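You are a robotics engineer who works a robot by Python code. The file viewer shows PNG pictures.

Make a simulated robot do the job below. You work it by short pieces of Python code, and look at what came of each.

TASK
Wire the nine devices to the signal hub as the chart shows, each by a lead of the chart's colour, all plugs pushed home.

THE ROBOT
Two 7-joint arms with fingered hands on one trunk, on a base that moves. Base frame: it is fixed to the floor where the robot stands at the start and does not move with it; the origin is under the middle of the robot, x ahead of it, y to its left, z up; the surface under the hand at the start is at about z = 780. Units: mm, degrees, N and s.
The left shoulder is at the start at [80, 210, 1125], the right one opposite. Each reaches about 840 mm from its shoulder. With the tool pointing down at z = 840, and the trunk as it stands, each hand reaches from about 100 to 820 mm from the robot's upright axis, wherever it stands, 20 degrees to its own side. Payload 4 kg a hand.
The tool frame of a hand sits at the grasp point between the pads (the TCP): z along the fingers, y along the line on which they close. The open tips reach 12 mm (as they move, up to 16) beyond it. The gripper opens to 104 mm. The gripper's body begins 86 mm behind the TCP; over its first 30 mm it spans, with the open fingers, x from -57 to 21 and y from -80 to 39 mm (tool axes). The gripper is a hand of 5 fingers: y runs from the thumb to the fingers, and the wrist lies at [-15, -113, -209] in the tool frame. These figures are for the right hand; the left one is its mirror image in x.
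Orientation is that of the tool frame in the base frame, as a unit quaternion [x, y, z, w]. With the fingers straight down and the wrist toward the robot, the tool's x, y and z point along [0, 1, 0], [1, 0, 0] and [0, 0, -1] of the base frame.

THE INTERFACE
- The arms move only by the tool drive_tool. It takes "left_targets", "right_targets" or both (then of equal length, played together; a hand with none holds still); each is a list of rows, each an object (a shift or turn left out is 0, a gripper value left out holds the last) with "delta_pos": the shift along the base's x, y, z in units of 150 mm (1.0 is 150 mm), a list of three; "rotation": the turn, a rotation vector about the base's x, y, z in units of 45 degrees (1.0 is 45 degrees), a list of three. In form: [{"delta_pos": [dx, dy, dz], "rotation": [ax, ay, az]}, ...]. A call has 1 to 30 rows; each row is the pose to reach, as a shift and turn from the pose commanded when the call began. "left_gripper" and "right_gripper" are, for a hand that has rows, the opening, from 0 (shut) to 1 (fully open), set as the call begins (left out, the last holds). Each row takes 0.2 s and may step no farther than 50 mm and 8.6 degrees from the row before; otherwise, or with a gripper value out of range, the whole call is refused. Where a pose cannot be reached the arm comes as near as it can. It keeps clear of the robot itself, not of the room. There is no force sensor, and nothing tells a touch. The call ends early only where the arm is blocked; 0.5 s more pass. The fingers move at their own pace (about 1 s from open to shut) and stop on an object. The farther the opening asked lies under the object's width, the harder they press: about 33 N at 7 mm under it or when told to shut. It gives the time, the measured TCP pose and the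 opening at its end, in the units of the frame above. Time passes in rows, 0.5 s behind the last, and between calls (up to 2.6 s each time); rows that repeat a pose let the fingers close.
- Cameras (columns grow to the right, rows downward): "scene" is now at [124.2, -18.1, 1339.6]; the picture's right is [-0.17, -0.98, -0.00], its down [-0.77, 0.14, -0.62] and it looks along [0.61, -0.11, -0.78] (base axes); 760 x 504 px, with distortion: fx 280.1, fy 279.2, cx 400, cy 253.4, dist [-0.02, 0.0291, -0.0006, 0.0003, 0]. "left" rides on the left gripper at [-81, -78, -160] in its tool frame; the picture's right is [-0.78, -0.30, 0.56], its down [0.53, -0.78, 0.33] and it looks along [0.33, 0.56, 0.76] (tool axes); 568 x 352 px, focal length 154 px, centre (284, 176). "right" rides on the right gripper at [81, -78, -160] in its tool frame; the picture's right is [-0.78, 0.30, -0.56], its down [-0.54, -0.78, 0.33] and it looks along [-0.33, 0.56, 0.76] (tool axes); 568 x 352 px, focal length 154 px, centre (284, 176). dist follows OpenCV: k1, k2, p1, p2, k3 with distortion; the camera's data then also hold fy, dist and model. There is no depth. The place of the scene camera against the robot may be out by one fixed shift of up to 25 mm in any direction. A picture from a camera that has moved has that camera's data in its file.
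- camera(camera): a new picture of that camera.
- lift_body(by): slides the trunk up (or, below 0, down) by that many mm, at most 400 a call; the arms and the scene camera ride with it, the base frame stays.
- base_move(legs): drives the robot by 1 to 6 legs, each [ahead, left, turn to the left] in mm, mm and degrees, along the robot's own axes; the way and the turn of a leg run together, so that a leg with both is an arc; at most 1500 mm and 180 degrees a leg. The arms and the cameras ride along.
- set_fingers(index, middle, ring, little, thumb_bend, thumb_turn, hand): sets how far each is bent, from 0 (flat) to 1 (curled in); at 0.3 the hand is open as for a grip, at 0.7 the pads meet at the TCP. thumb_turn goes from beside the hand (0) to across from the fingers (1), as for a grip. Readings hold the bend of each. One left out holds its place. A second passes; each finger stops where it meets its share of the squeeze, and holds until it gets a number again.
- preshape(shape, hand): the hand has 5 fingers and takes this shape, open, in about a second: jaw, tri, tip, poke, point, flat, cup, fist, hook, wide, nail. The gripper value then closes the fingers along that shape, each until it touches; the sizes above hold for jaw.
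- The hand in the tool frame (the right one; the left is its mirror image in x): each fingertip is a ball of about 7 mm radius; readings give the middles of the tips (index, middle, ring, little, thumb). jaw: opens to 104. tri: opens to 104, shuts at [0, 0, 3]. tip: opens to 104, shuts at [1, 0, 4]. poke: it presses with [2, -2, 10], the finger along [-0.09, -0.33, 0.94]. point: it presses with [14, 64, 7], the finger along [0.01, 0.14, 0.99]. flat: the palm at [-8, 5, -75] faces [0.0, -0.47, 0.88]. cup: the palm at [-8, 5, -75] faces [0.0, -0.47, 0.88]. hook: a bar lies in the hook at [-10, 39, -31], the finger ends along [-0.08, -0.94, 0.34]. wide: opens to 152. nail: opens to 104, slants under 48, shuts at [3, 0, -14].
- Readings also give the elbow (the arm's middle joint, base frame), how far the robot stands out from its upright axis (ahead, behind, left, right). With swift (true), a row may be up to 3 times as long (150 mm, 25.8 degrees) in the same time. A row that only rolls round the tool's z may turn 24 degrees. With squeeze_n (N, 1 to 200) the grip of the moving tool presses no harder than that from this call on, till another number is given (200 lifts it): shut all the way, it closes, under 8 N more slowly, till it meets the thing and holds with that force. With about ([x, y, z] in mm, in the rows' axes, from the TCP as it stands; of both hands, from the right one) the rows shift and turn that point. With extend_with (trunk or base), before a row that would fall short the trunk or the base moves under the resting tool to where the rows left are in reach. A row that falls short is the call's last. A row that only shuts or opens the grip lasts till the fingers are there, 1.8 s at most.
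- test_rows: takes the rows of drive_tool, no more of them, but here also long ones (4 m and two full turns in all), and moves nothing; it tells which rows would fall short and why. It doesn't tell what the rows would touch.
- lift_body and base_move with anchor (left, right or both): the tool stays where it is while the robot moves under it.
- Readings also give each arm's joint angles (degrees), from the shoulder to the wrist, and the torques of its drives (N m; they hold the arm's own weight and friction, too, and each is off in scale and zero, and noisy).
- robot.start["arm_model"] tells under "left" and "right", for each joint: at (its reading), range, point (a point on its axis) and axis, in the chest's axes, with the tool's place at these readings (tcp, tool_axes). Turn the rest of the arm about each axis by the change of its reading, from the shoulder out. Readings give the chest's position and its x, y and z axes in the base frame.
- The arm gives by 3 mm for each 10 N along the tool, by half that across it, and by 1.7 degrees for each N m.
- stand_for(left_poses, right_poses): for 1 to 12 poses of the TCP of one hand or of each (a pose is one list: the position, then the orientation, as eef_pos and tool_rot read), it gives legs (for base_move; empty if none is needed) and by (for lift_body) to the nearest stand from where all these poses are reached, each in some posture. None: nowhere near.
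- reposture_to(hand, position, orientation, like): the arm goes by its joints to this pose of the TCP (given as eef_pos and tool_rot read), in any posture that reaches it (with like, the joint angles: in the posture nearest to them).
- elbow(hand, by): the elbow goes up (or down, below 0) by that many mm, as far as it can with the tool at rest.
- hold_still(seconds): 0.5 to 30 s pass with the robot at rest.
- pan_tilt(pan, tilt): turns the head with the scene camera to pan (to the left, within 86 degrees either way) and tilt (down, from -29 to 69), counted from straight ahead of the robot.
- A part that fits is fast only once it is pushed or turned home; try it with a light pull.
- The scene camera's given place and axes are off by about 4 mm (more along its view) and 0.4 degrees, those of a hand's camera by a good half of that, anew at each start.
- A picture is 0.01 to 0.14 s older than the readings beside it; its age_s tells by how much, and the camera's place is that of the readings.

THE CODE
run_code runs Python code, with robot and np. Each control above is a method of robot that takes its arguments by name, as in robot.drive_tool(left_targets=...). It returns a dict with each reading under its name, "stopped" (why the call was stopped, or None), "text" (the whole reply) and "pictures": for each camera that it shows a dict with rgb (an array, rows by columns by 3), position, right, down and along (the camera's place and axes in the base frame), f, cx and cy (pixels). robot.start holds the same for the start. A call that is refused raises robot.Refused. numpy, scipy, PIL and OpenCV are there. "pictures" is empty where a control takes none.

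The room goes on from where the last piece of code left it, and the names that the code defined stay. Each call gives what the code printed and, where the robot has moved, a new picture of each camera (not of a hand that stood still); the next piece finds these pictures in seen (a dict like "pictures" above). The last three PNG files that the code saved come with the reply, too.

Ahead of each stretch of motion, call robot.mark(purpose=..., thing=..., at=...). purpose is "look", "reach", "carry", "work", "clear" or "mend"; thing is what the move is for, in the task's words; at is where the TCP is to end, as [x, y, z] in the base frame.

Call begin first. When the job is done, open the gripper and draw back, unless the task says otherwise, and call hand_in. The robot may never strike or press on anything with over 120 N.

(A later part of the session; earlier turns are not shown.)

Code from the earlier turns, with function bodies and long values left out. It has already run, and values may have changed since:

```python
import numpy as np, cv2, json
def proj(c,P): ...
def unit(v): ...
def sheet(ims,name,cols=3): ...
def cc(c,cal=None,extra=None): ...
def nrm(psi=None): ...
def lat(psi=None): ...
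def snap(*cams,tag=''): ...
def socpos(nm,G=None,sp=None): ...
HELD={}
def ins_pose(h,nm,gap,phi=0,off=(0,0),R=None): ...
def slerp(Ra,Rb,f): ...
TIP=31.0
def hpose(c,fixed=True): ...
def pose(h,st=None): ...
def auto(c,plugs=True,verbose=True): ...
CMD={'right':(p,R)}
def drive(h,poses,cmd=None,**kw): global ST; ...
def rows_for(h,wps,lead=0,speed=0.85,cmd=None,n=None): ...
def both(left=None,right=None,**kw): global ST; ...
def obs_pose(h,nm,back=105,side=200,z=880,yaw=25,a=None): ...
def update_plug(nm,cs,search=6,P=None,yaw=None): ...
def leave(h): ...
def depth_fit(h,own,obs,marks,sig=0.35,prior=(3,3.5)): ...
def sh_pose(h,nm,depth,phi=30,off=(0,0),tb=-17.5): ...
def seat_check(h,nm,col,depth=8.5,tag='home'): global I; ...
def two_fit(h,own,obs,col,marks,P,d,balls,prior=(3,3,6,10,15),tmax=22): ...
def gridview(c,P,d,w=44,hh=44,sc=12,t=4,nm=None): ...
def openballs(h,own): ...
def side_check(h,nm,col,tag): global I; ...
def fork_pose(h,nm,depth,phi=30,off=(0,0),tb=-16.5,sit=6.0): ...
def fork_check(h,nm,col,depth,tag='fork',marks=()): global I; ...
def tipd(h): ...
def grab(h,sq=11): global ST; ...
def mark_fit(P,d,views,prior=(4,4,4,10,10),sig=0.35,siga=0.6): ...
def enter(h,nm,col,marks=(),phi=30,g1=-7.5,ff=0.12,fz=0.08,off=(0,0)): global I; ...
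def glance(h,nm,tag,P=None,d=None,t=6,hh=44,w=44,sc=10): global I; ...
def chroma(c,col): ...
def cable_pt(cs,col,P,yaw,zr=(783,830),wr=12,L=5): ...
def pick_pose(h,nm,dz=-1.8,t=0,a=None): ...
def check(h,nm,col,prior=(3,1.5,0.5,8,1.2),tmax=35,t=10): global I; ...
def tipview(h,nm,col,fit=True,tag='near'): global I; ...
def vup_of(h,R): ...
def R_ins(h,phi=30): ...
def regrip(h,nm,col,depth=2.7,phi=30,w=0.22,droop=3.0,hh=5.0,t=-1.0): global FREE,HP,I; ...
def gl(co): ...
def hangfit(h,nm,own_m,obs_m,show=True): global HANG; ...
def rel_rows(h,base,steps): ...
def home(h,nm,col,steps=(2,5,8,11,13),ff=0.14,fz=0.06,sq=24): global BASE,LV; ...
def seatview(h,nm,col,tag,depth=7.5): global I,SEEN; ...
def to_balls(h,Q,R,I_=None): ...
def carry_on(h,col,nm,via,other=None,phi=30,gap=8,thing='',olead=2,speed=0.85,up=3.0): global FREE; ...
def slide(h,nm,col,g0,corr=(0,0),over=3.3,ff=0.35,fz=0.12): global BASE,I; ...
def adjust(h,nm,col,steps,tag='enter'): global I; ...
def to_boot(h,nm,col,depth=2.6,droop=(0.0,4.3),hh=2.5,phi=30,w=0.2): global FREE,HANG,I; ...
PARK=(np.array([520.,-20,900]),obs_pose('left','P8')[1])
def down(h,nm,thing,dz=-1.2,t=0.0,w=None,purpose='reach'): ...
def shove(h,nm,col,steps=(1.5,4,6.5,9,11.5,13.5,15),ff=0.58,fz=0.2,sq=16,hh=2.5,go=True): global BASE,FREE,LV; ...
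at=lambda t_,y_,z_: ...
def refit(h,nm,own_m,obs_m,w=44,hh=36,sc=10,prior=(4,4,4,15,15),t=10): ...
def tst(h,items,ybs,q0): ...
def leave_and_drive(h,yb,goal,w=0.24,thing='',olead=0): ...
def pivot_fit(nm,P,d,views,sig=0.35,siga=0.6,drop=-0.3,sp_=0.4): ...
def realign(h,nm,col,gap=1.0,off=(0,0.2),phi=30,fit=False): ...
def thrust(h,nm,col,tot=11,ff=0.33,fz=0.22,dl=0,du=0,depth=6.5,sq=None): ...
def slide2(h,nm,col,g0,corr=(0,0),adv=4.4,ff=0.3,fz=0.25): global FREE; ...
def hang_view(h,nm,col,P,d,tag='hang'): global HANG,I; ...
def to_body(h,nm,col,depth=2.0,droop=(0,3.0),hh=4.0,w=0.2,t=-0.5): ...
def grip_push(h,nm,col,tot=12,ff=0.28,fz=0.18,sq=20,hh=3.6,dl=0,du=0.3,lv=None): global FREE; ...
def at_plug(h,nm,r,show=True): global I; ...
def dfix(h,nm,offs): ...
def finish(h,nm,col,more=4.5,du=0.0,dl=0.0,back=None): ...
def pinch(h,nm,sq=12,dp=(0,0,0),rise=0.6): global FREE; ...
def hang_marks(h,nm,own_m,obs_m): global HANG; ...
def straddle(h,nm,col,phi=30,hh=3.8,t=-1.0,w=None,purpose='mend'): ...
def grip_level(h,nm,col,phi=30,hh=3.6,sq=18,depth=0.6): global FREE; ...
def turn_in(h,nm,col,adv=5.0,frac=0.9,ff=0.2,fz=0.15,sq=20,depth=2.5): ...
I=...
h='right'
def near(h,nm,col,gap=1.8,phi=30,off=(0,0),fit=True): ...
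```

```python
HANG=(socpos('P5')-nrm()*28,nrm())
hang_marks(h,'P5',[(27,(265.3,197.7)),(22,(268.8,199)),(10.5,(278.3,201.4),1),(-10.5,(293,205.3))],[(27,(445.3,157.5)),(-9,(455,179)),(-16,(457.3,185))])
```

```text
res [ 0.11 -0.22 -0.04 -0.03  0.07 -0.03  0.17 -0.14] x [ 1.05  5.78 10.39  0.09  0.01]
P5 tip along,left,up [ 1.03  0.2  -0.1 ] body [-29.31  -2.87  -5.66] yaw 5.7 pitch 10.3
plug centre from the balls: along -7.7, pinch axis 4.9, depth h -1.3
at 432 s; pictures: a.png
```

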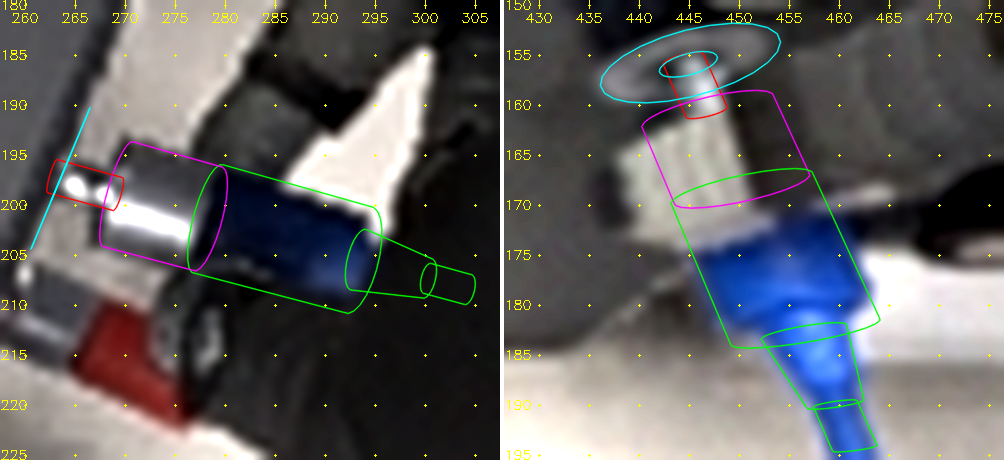

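```python
drive(h,rel_rows(h,CMD[h],[(-2,0.6,1.2),(-3.2,1.2,2.3),(-2.6,1.7,2.9),(-1,2.1,3.2),(0.8,2.3,3.4)]),cmd=CMD[h])
print(tipd(h)); seatview(h,'P5','b','push',6.0)
```

```text
right t 433.3 None w 9.7 tips [-0.8, 13.8, 4.4] [-1.5, -8.8, 1.9] F [13.2   1.87  2.38]
22.6
P5 tip along,left,up [ 3.85 -2.19 -1.09] body [-27.08  -0.37  -0.16] yaw -3.4 pitch -1.7
balls mid [-22.7   0.8  -0.8]
at 433 s; pictures: scene, right, a.png
```

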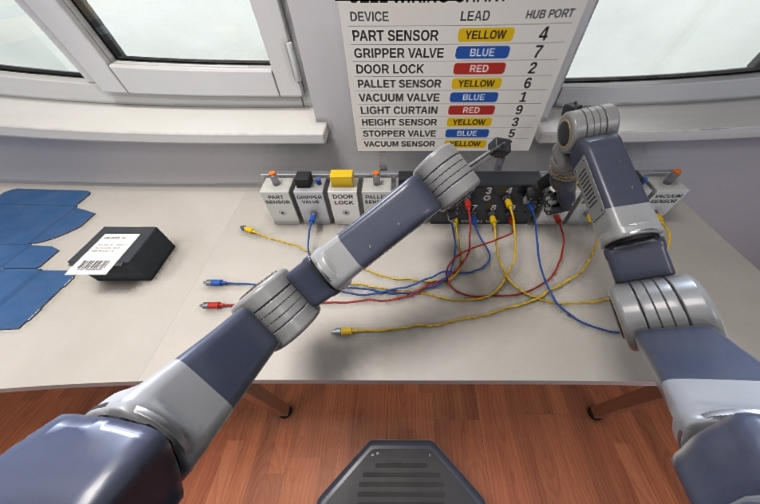

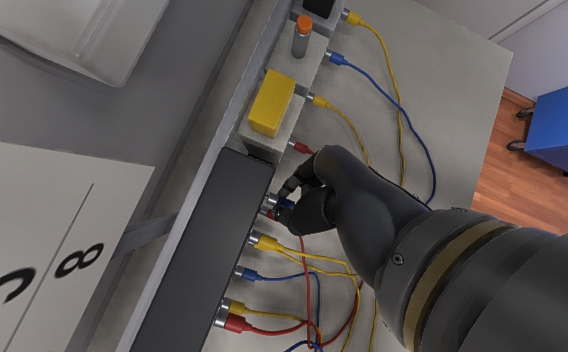

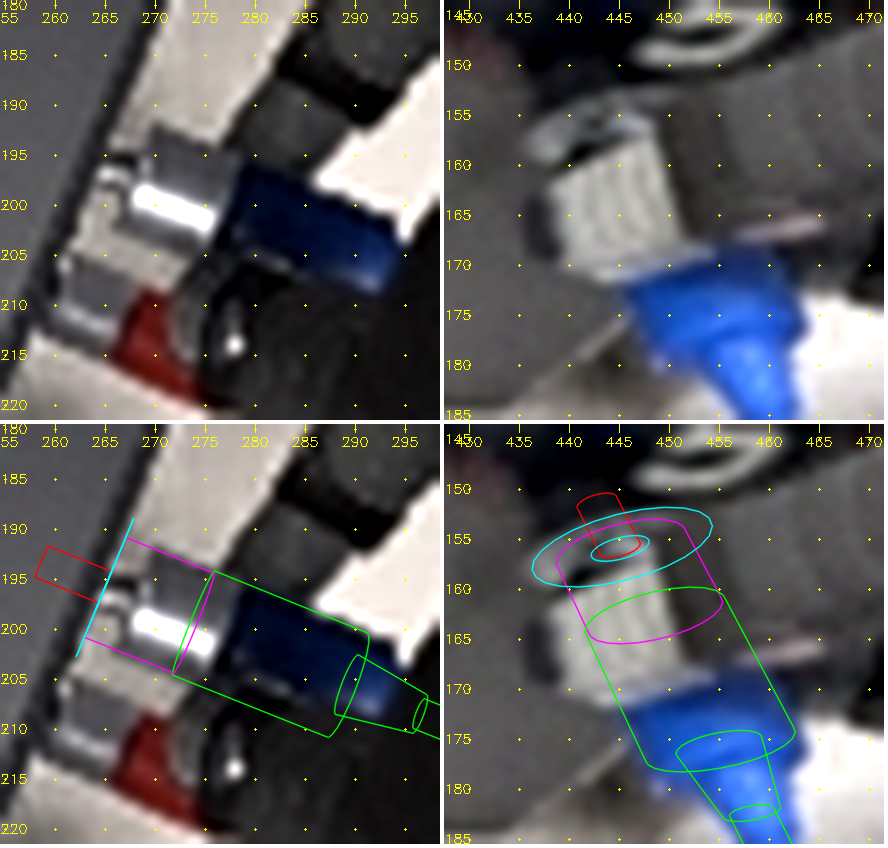

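```python
drive(h,rel_rows(h,CMD[h],[(-2.2,0.5,0.5),(-3,1.1,1.1),(-2,1.7,1.7),(-0.5,2.0,2.0),(1.0,2.1,2.0)]),cmd=CMD[h])
print(tipd(h)); seatview(h,'P5','b','push',7.0)
```

```text
right t 434.7 None w 9.8 tips [-0.8, 13.8, 4.4] [0.1, -8.3, 2.5] F [11.14  2.67  3.11]
22.1
P5 tip along,left,up [ 5.38 -1.19 -0.56] body [-25.61  -0.62  -0.28] yaw -1.0 pitch -0.5
balls mid [-21.4   2.   -0.4]
at 435 s; pictures: scene, a.png
```

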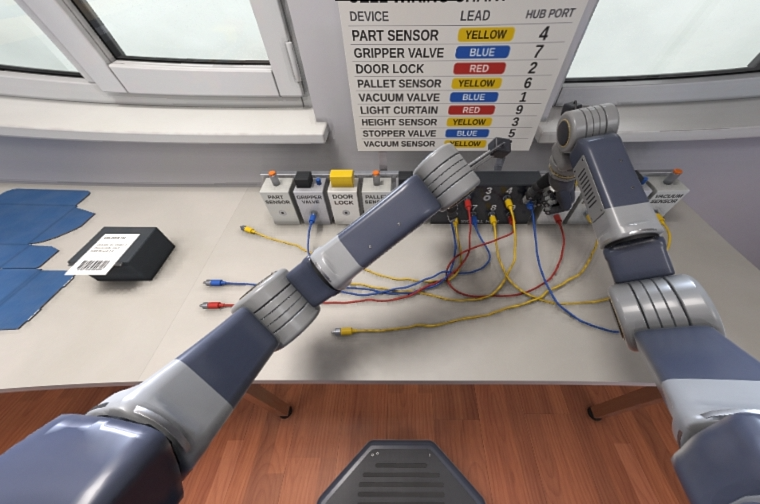

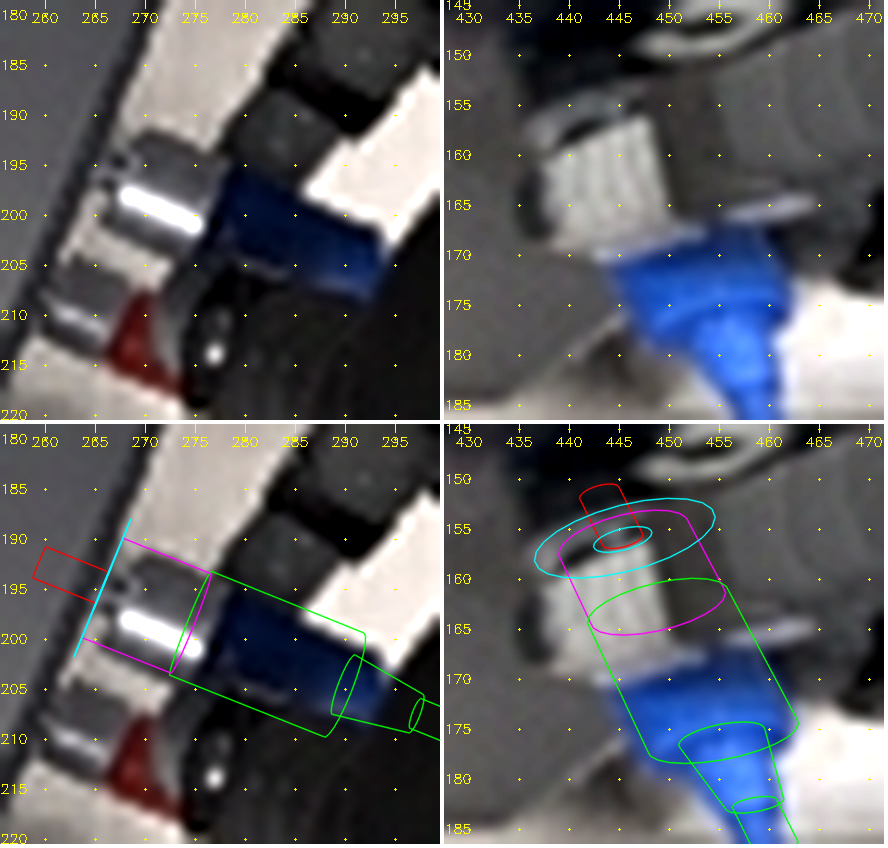

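```python
finish(h,'P5','b',more=7.0,dl=0.3,du=0.6,back=7.0); print(tipd(h))
```

```text
right t 436.2 None w 9.4 tips [0.5, 15.4, 3.9] [2.5, -7.7, 2.1] F [-3.77  3.51  2.95]
P5 tip along,left,up [ 7.29 -1.28 -0.65] body [-23.69  -0.27  -0.13] yaw -1.9 pitch -1.0
balls mid [-19.9   2.8   0.3]
23.1
at 436 s; pictures: scene, a.png
```

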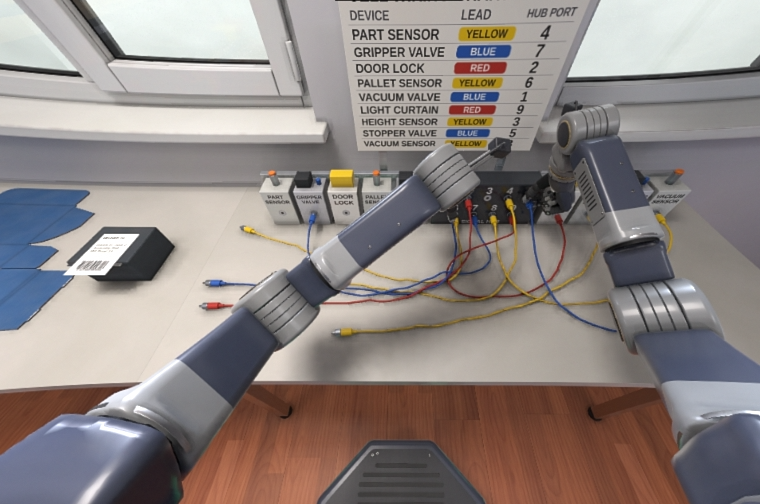

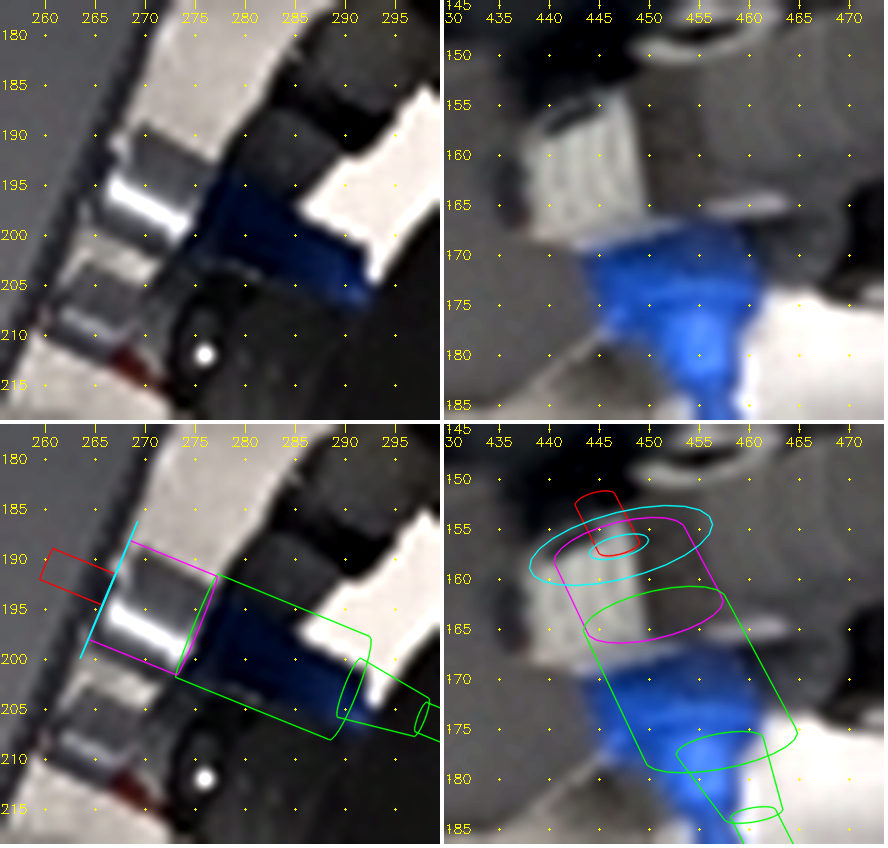

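```python
S=snap('scene',tag='plan 8L'); auto(S['scene'],verbose=False); update_plug('8L',[S['scene']],search=5); print(CMD[h][0]-pose(h)[0])
def leave_to_pick(h,nm,other=None,thing='',zmid=885,dz=-0.5,t=0,w=0.24,olead=0,ospeed=0.9,back=15):
    pc,Rc,upv=leave(h); pg,Rg=pick_pose(h,nm,dz,t); p2=pc+upv*48-nrm()*22; p3=pg+[0,0,55]; pm=(p2+p3)/2-nrm()*back; pm[2]=max(zmid,pm[2])
    rows=rows_for(h,[(pc+upv*25-nrm()*3,Rc),(p2,slerp(Rc,Rg,.08)),(pm,slerp(Rc,Rg,.55)),(p3,slerp(Rc,Rg,.98)),(pg+[0,0,25],Rg),(pg,Rg)],lead=1,cmd=CMD[h],speed=0.95); a={h:rows,h+'_gripper':w}
    if other is not None: o='left' if h=='right' else 'right'; a[o]=rows_for(o,other,lead=olead,speed=ospeed)
    n=max(len(a[k]) for k in('left','right') if k in a); tt=robot.test_rows(**{k+'_targets':a[k]+[a[k][-1]]*(n-len(a[k])) for k in('left','right') if k in a})['text']
    if not tt.startswith('every row'): print(tt); return
    robot.mark(purpose='reach',thing=thing,at=pg.round(1).tolist())
    r=both(**a); CMD[h]=pose(h); at_plug(h,nm,r)
leave_to_pick(h,'8L',other=[(np.array([520,-90,910.]),PARK[1])],thing='yellow lead for hub port 3',dz=-0.3,t=0.5,zmid=905,back=40)
```

```text
8L [ 361.84 -294.03  789.29] 89.2 q 0.06 moved [ 0.13 -0.25]
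[-1.83  0.34  1.48]
rows 22 t 441.7 None left [515.3, -92.3, 914.0] w 25.9 q [ 56.  39. -37. 105.  35. -90.  31.] el [168. -29. 882.] right [364.4, -298.9, 793.4] w 26.9 q [ 16.  37. -86. 107.   7. -78.  85.] el [ 199. -675.  883.]
pinch-plug along,side,up [-3.83 -2.98  1.02] tips [0.0, 19.8, 4.7] [0.1, -19.5, 3.0]
seen: [-5.19 -3.45  0.9 ] yaw 2.5 fix [0.01 0.32 0.05]
at 442 s; pictures: scene, right, left, a.png
```

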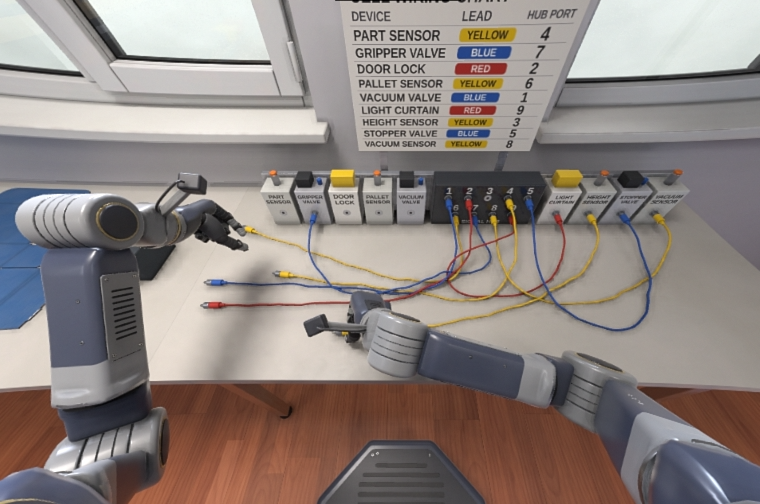

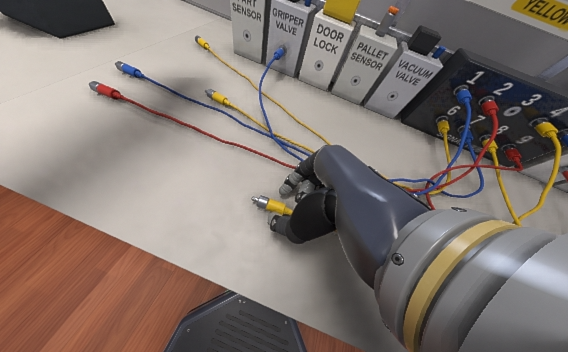

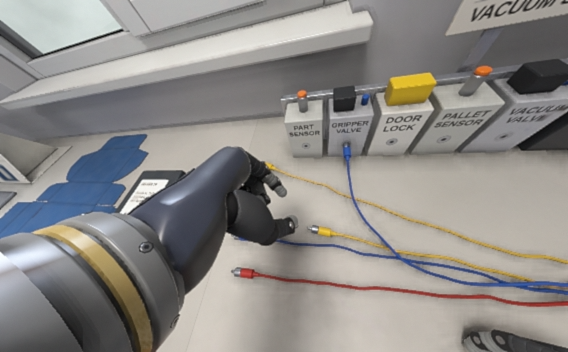

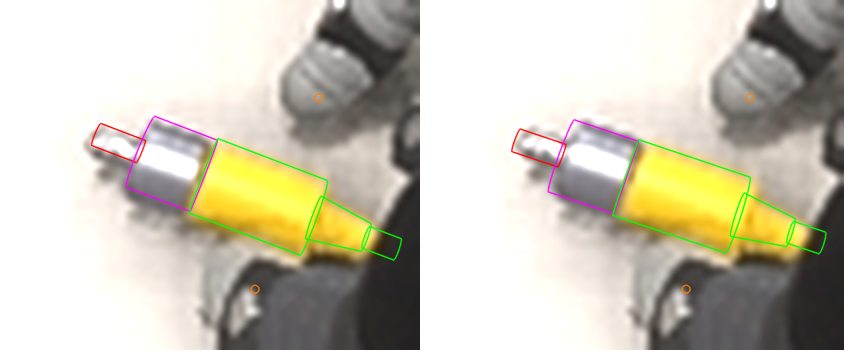

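```python
pinch(h,'8L',dp=(4.0,3.1,-0.9),rise=0.5)
```

```text
right t 442.9 None w 13.1 tips [1.4, 10.7, 3.3] [0.4, -13.7, 2.5] F [-0.62 -0.08 -0.47]
tip distance 24.4 ball heights [0.4, 1.2]
HELD [ 0.78 -1.5   3.7 ]
at 443 s; pictures: scene, right
```

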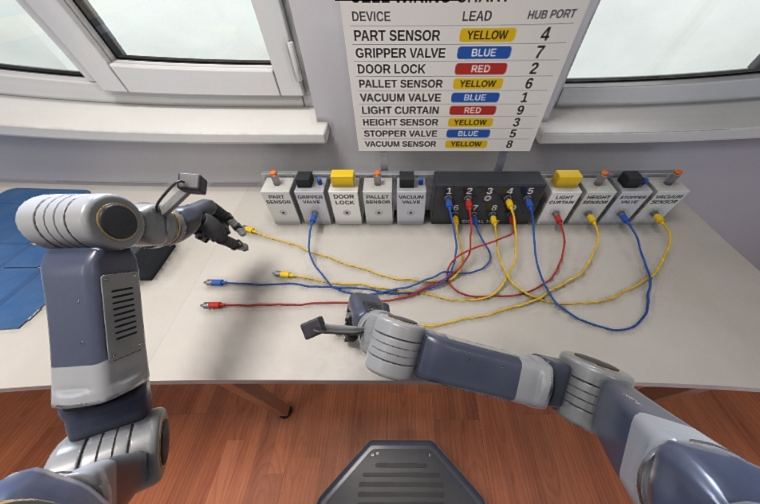

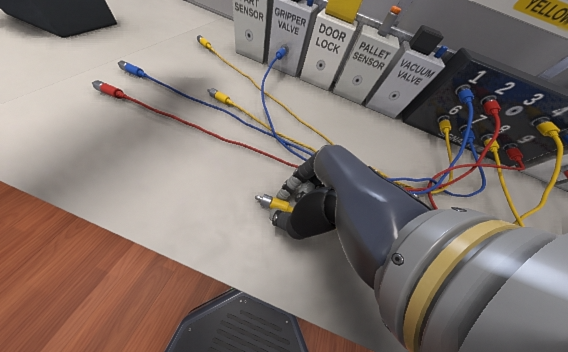

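```python
HELD[h]=(np.array([0.8,-1.3,3.9]),unit(np.array([0.92,0,0.39])))
def seg(a,b,c): t=np.clip((c-a)@(b-a)/((b-a)@(b-a)),0,1); return np.linalg.norm(a+t*(b-a)-c)
for phi in(0,8,15,20,30):
    p1,R1=ins_pose(h,'P3',-9,phi); W=p1+R1@[-15,-113,-209]; B=p1+R1@[-15,-20,-86]; camR_=p1+R1@[81,-78,-160]
    out=[]
    for side in(215,235):
        po,Ro_=obs_pose('left','P3',100,side,920,25); cam=po+Ro_@[-81,-78,-160]; Wl=po+Ro_@[15,-113,-209]
        out.append((cam-socpos('P3')).round(0).tolist()+[round(seg(B,W,cam)),round(np.linalg.norm(cam-camR_)),round(np.linalg.norm(W-Wl))])
    print(phi,'wrist',(W-socpos('P3')).round(0),out)
    print('   finger side',[(p1+R1@np.array(v)-socpos('P3')).round(0).tolist() for v in([2,30,-18],[4,50,-45],[-15,50,-55],[-48,40,-65],[-48,20,-50])])
```

```text
0 wrist [-112.  120.  190.] [[-154.0, 182.0, 223.0, 82, 185, 192], [-152.0, 202.0, 223.0, 97, 196, 208]]
   finger side [[-32.0, -29.0, 21.0], [-42.0, -49.0, 46.0], [-63.0, -47.0, 48.0], [-96.0, -35.0, 44.0], [-89.0, -15.0, 31.0]]
8 wrist [-114.   92.  204.] [[-154.0, 182.0, 223.0, 100, 198, 211], [-152.0, 202.0, 223.0, 118, 210, 228]]
   finger side [[-32.0, -32.0, 16.0], [-42.0, -55.0, 39.0], [-63.0, -53.0, 40.0], [-97.0, -41.0, 38.0], [-89.0, -19.0, 27.0]]
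15 wrist [-115.   67.  212.] [[-154.0, 182.0, 223.0, 122, 212, 231], [-152.0, 202.0, 223.0, 141, 226, 248]]
   finger side [[-32.0, -33.0, 12.0], [-42.0, -59.0, 31.0], [-64.0, -58.0, 33.0], [-97.0, -45.0, 32.0], [-90.0, -22.0, 24.0]]
20 wrist [-117.   48.  217.] [[-154.0, 182.0, 223.0, 139, 224, 247], [-152.0, 202.0, 223.0, 158, 239, 265]]
   finger side [[-32.0, -34.0, 9.0], [-42.0, -61.0, 26.0], [-64.0, -60.0, 28.0], [-97.0, -47.0, 28.0], [-90.0, -24.0, 21.0]]
30 wrist [-119.   10.  220.] [[-154.0, 182.0, 223.0, 175, 250, 281], [-152.0, 202.0, 223.0, 195, 266, 299]]
   finger side [[-32.0, -35.0, 2.0], [-43.0, -65.0, 14.0], [-64.0, -64.0, 16.0], [-98.0, -51.0, 18.0], [-90.0, -28.0, 16.0]]
at 443 s; pictures: none, as the robot has not moved
```

```python
p0=CMD[h][0]; po=obs_pose('left','P3',105,228,842,25)
carry_on(h,'y','P3',[(p0+[1,0,14],0.01),(p0+[10,-20,55],0.15),((392,-440,876),0.55),((432,-580,888),0.9),((520,-634,888),1.0)],other=[(po[0]+[-15,110,45],po[1]),po],olead=8,gap=8,up=0.7,phi=8,thing='yellow plug to hub port 3')
```

```text
rows 23 t 448.9 None left [566.8, -404.9, 841.1] w 25.9 q [ 10.  44. -50.  86.   6. -81.  76.] el [ 264. -140.  898.] right [615.0, -638.4, 878.3] w 9.8 q [ 23.  81. -86.  64.  45. -95. 139.] el [ 298. -744. 1079.]
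fix [-0.7   1.14  1.29] [ 1.   -0.6   0.05] tips [0.9, 11.0, 4.1] [-0.7, -11.7, 1.8] w 9.8
dx [ 1.64 -0.18 -0.06  0.38 -0.32] P [ 2.33 -1.48  4.49] d [92.29  0.66 38.51] tip [30.94 -1.28 16.43] score 12.5
P3 tip along,left,up [-7.67  2.37 -1.69] yaw -0.4 pitch 0.5
at 449 s; pictures: scene, right, left, a.png
```

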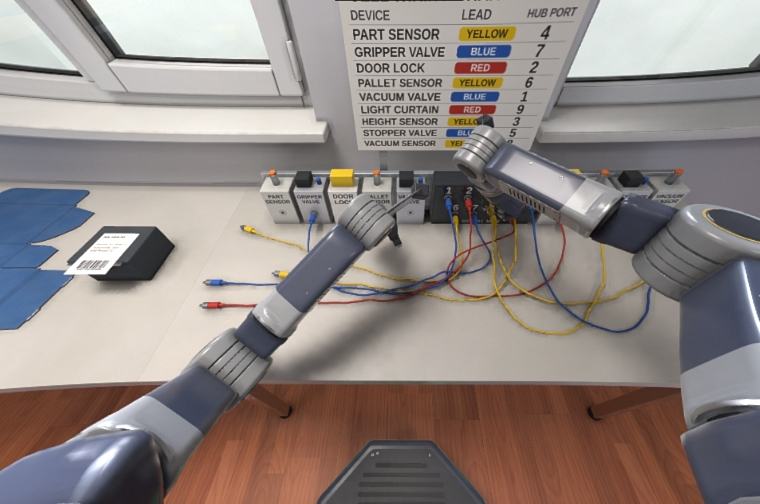

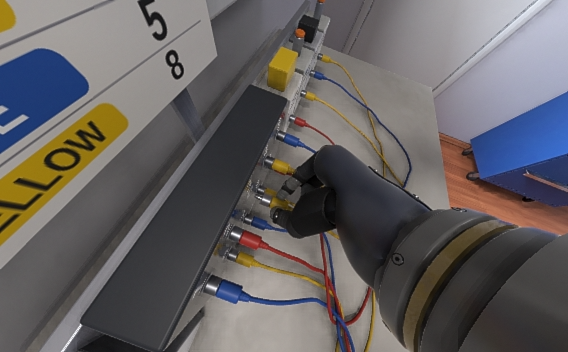

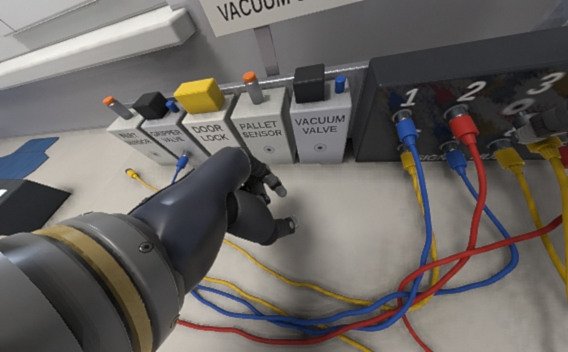

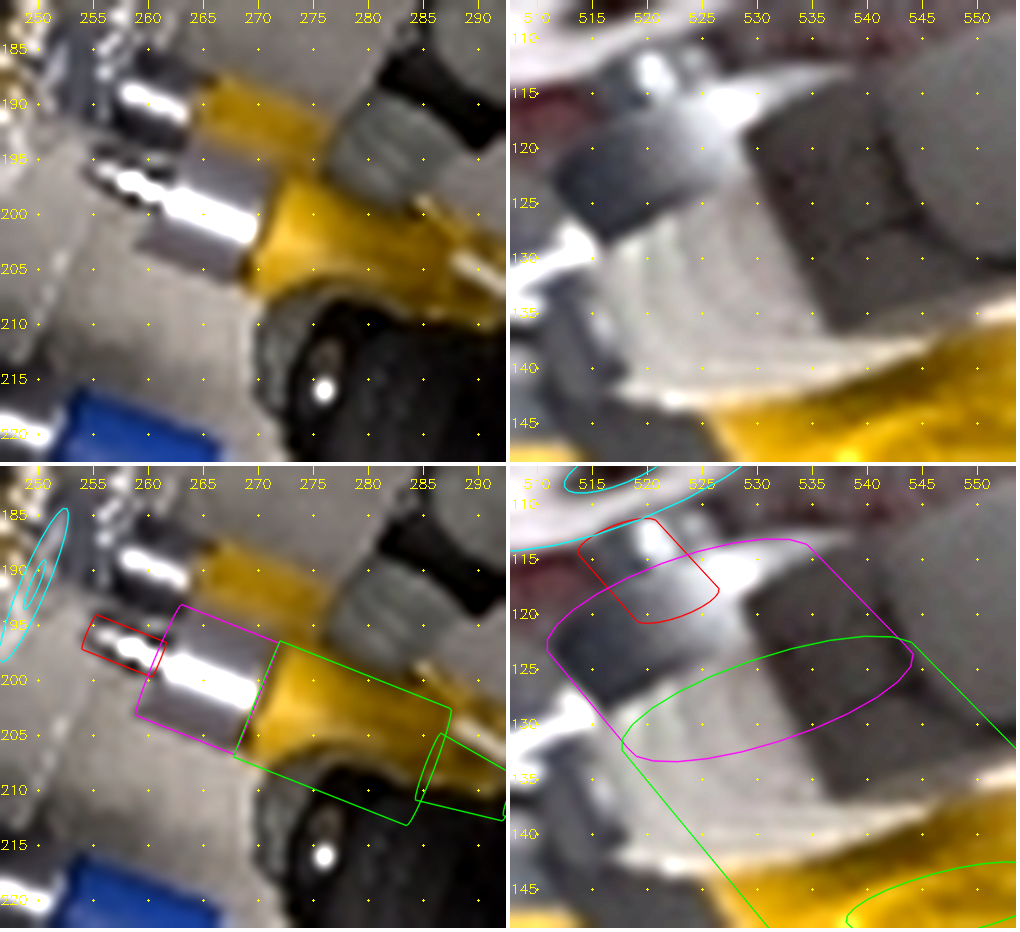

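```python
p,R=hpose(I[h]); P,d=p+R@HELD[h][0],R@HELD[h][1]
a=gridview(I['left'],P,d,nm='P3',sc=8,hh=70,w=76,t=14); sheet(list(a),'a.png',2); print(I['left']['fix'],I[h]['fix'])
```

```text
[ 1.   -0.6   0.05 -0.    0.09 -0.03] [-0.7   1.14  1.29  0.04 -0.02  0.05]
at 449 s; pictures: a.png
```

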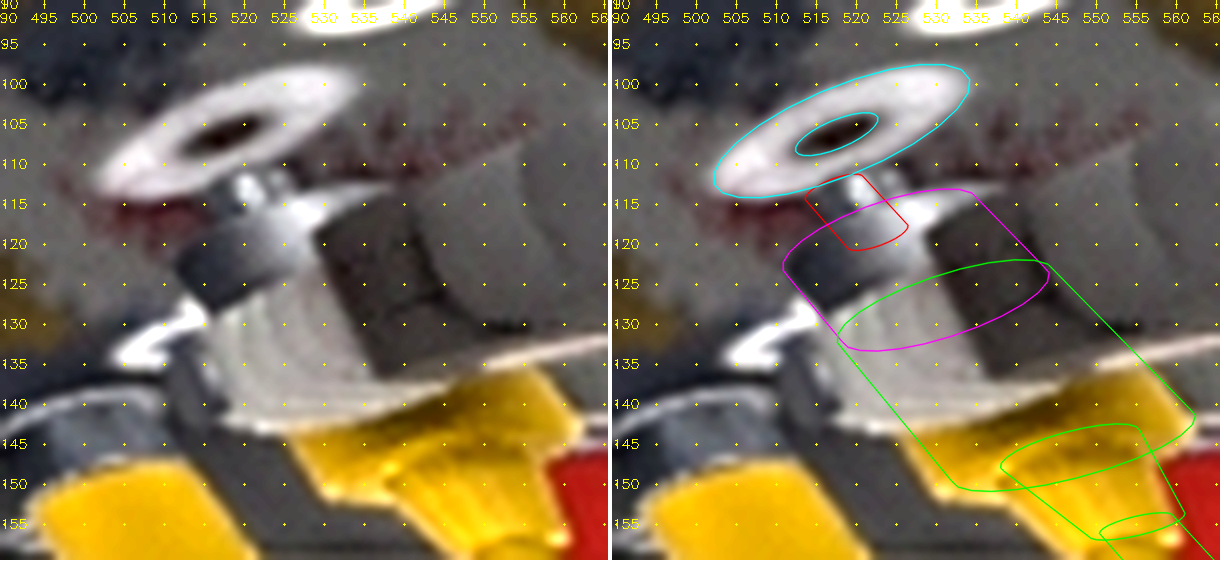

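```python
def look(h,own,pics,nm=None,name='a.png',w=36,hh=36,sc=15,t=12,lohi=None):
    p,R=hpose(own); P=p+R@HELD[h][0]; d=R@HELD[h][1]; top=[];bot=[]
    for c in pics:
        a=gridview(c,P,d,nm=nm,w=w,hh=hh,sc=sc,t=t); top.append(a[0]); bot.append(a[1])
    sheet(top+bot,name,len(pics) if len(pics)>1 else 2)
_gv=gridview
def gridview(c,P,d,w=44,hh=44,sc=10,t=6,nm=None):
    k=cc(c); u=proj(k,[P,P+[0,0,5.],P+lat()*5]); m=max(np.linalg.norm(u[1]-u[0]),np.linalg.norm(u[2]-u[0]))/5
    if m>1.25: s2=max(4,int(round(sc/1.55))); return _gv(c,P,d,w=int(w*sc/s2),hh=int(hh*sc/s2),sc=s2,t=t,nm=nm)
    return _gv(c,P,d,w=w,hh=hh,sc=sc,t=t,nm=nm)
dfix(h,'P3',[(29,2.0),(17,1.2),(-9,-0.4)]); CMD[h]=pose(h)
near(h,'P3','y',gap=1.8,phi=8,off=(0,0.1),fit=False)
```

```text
depth [-0.19 -3.17] res [ 0.08 -0.05 -0.02] P [ 2.41 -1.56  4.33] d [94.13 -1.48 33.74]
P3 tip along,left,up [-7.72  2.86  0.15] yaw 0.4 pitch 3.6
P3 tip along,left,up [-7.72  2.86  0.15] yaw 0.4 pitch 3.6
right t 449.7 None w 9.8 tips [0.9, 11.0, 4.1] [-0.7, -11.7, 1.8] F [-0.11 -0.05  1.02]
hand: P3 tip along,left,up [-3.23  0.19  0.54] yaw 0.5 pitch -0.3
at 450 s; pictures: scene, right, a.png
```

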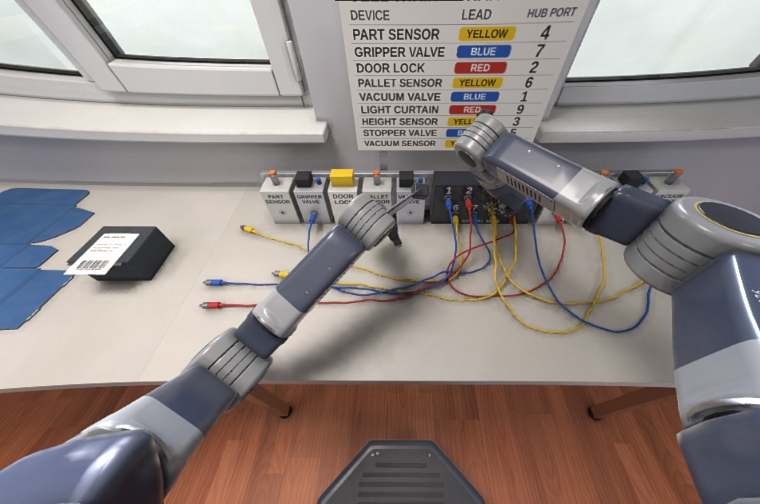

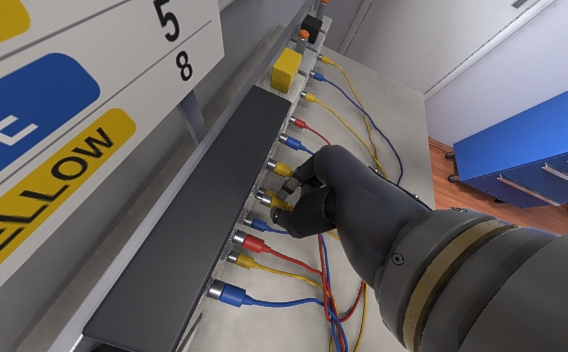

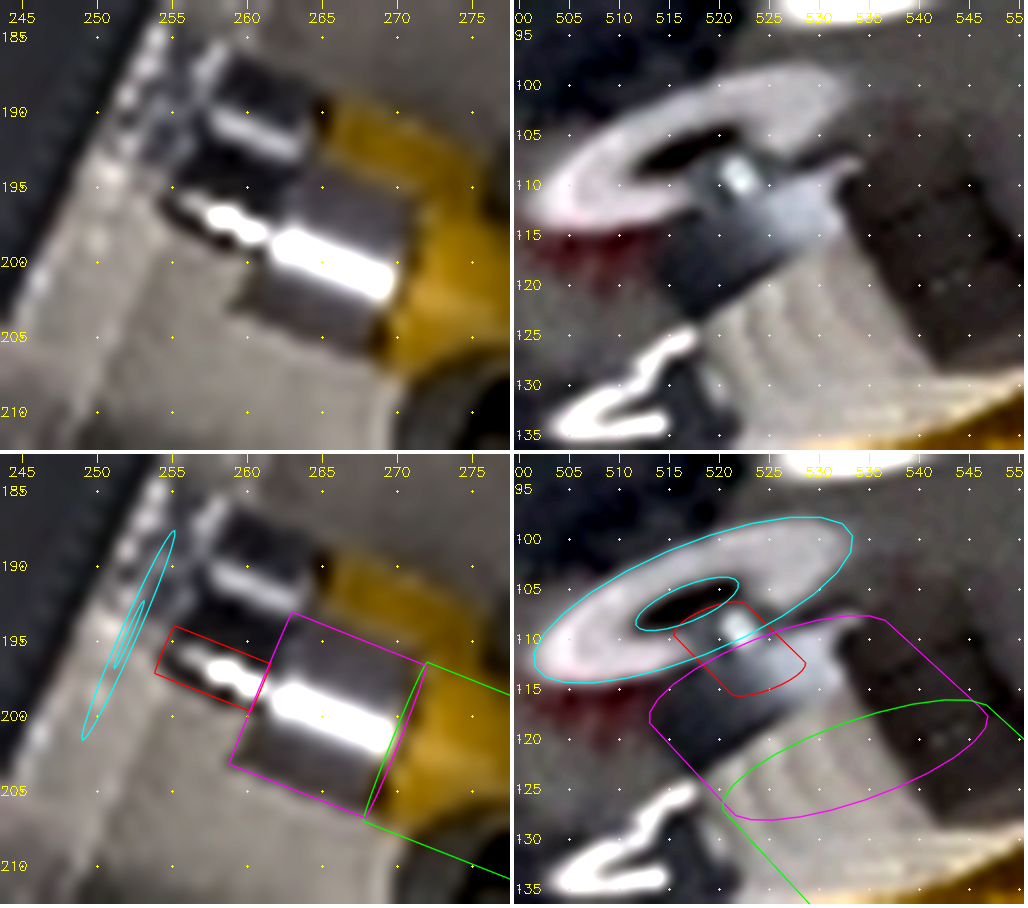

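```python
slide2(h,'P3','y',3.0,corr=(-0.2,-0.55),adv=4.7,ff=0.3,fz=0.15)
```

```text
right t 451.0 None w 9.7 tips [0.9, 11.0, 4.1] [-1.5, -10.7, 1.6] F [ 4.1   0.71 -0.63]
hand: P3 tip along,left,up [3.72 0.4  1.28] yaw 0.3 pitch -0.4
dx [-2.66  1.69 -0.03  1.23  0.07] P [-0.06  0.17  3.41] d [94.09  0.67 33.86] tip [29.11  0.38 13.91] score 6.4
plug: P3 tip along,left,up [ 1.07 -1.95  0.96] yaw -0.9 pitch -0.6
tipd 21.7
at 451 s; pictures: scene, right, a.png
```

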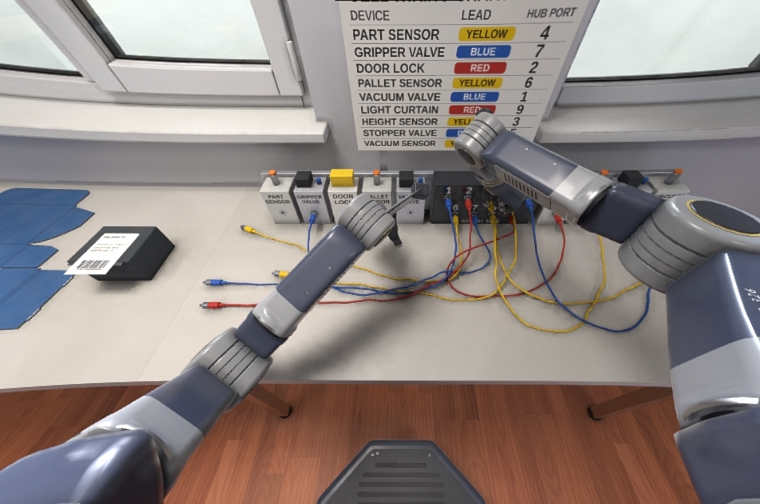

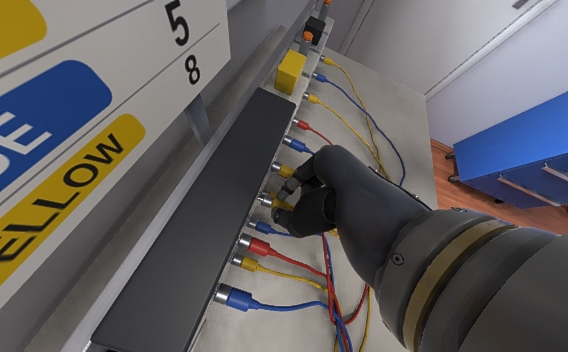

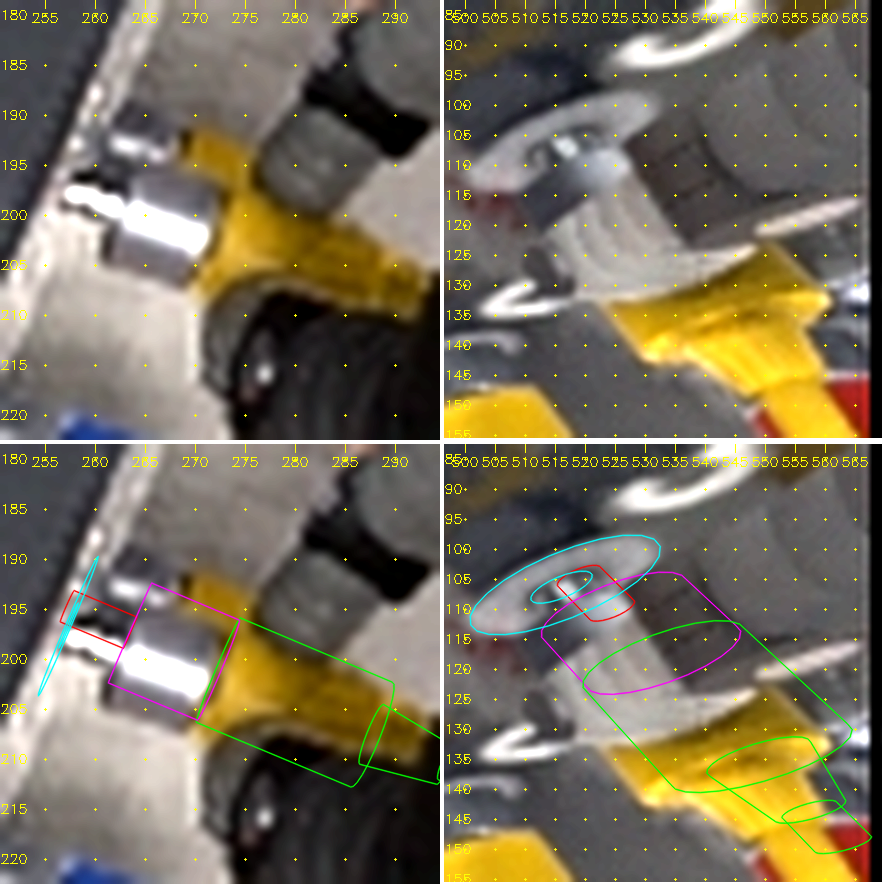

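```python
HANG=(socpos('P3')-nrm()*29,nrm())
hang_marks(h,'P3',[(26,(260,198.3)),(17,(267,201)),(10.5,(272.2,203),1),(22.5,(262.6,199.3),1),(-16,(291,208))],[(26,(517.5,108)),(-10.5,(545,137),1),(-20.5,(553,147))])
```

```text
res [-0.24 -0.51 -0.71 -0.42 -0.34  0.04  0.69  0.37  0.56  0.23 -0.45] x [1.1  4.03 3.54 0.65 0.53]
P3 tip along,left,up [1.1  0.73 0.3 ] body [-29.77  -1.45  -1.61] yaw 4.0 pitch 3.5
plug centre from the balls: along -0.7, pinch axis 0.9, depth h -3.4
at 451 s; pictures: a.png
```

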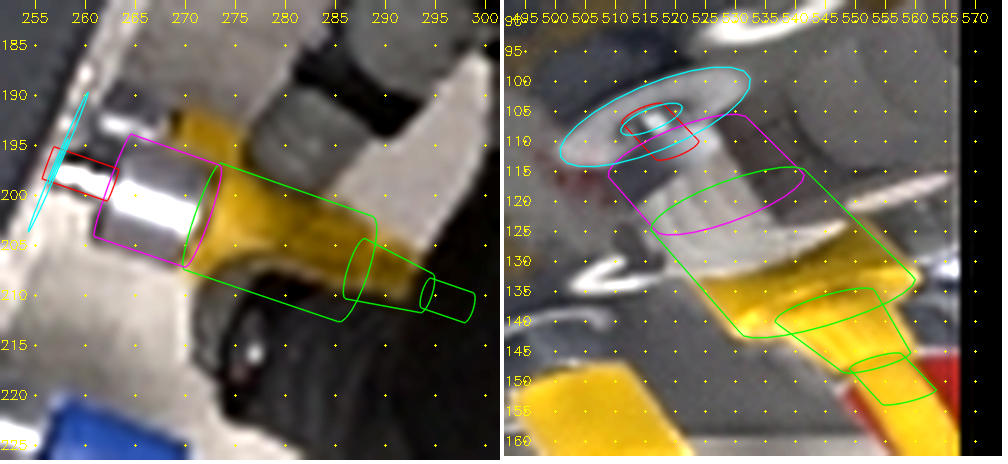

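```python
drive(h,rel_rows(h,CMD[h],[(0.5,1.0,-0.1),(1.3,1.8,-0.1)]),cmd=CMD[h]); print(tipd(h))
glance(h,'P3','enter',P=socpos('P3')-nrm()*(TIP-2.3),d=nrm(),t=10,w=46,hh=42)
```

```text
right t 451.7 None w 8.3 tips [0.9, 11.0, 4.1] [-0.6, -11.1, 3.5] F [ 4.84  0.83 -0.48]
22.1
at 452 s; pictures: scene, a.png
```

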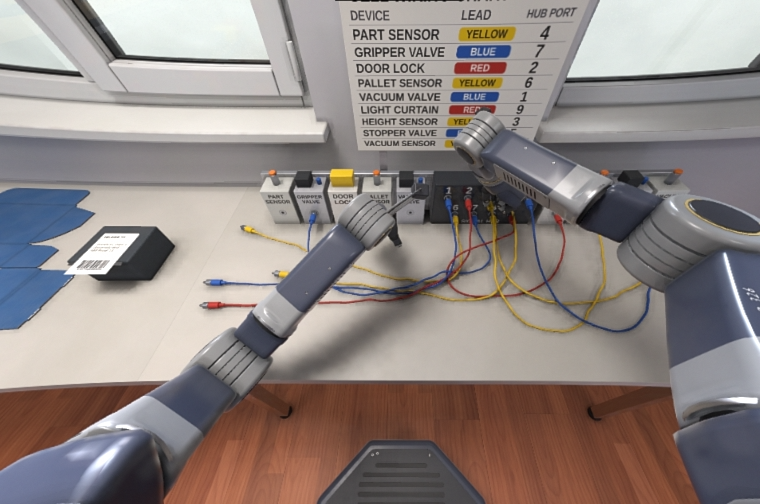

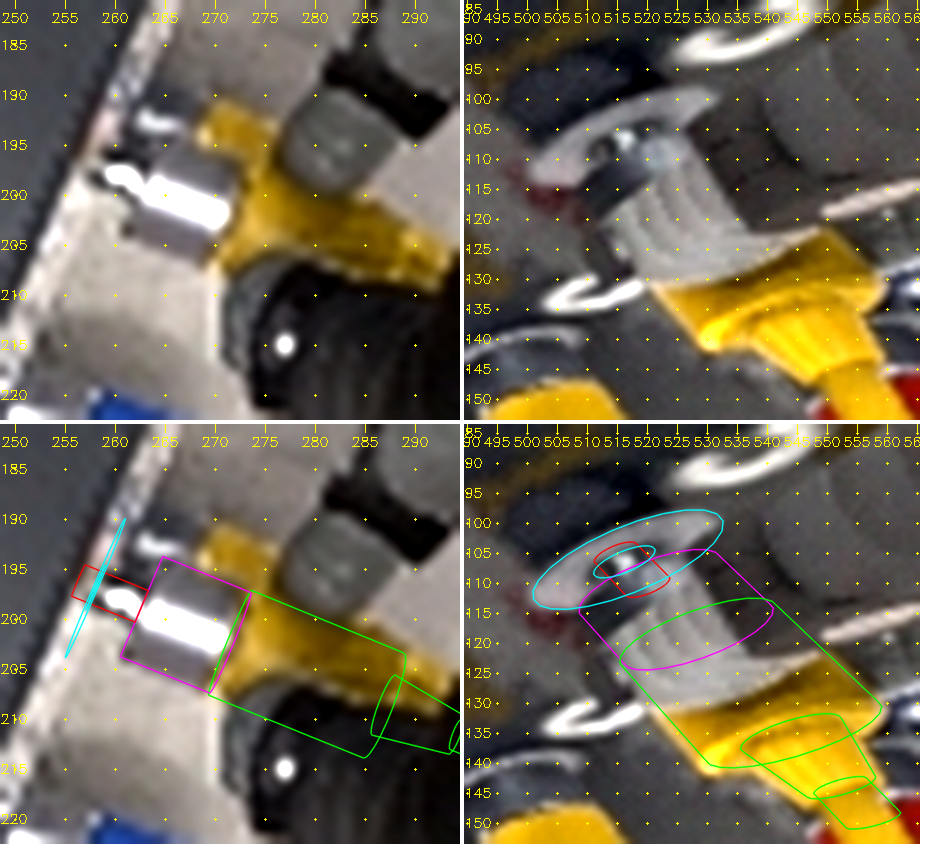

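```python
to_body(h,'P3','y',depth=2.0,droop=(0.0,3.8),w=0.22)
```

```text
right t 453.5 None w 23.6 tips [-0.6, 18.6, 3.6] [0.8, -18.9, 3.0] F [-0.34 -0.06 -0.32]
P3 tip along,left,up [2.62 0.56 0.71] body [-28.17   1.18  -2.83] yaw -1.1 pitch 6.6
plug centre from the balls: along 3.2, pinch axis -0.6, depth h 2.9
at 453 s; pictures: scene, right, a.png
```

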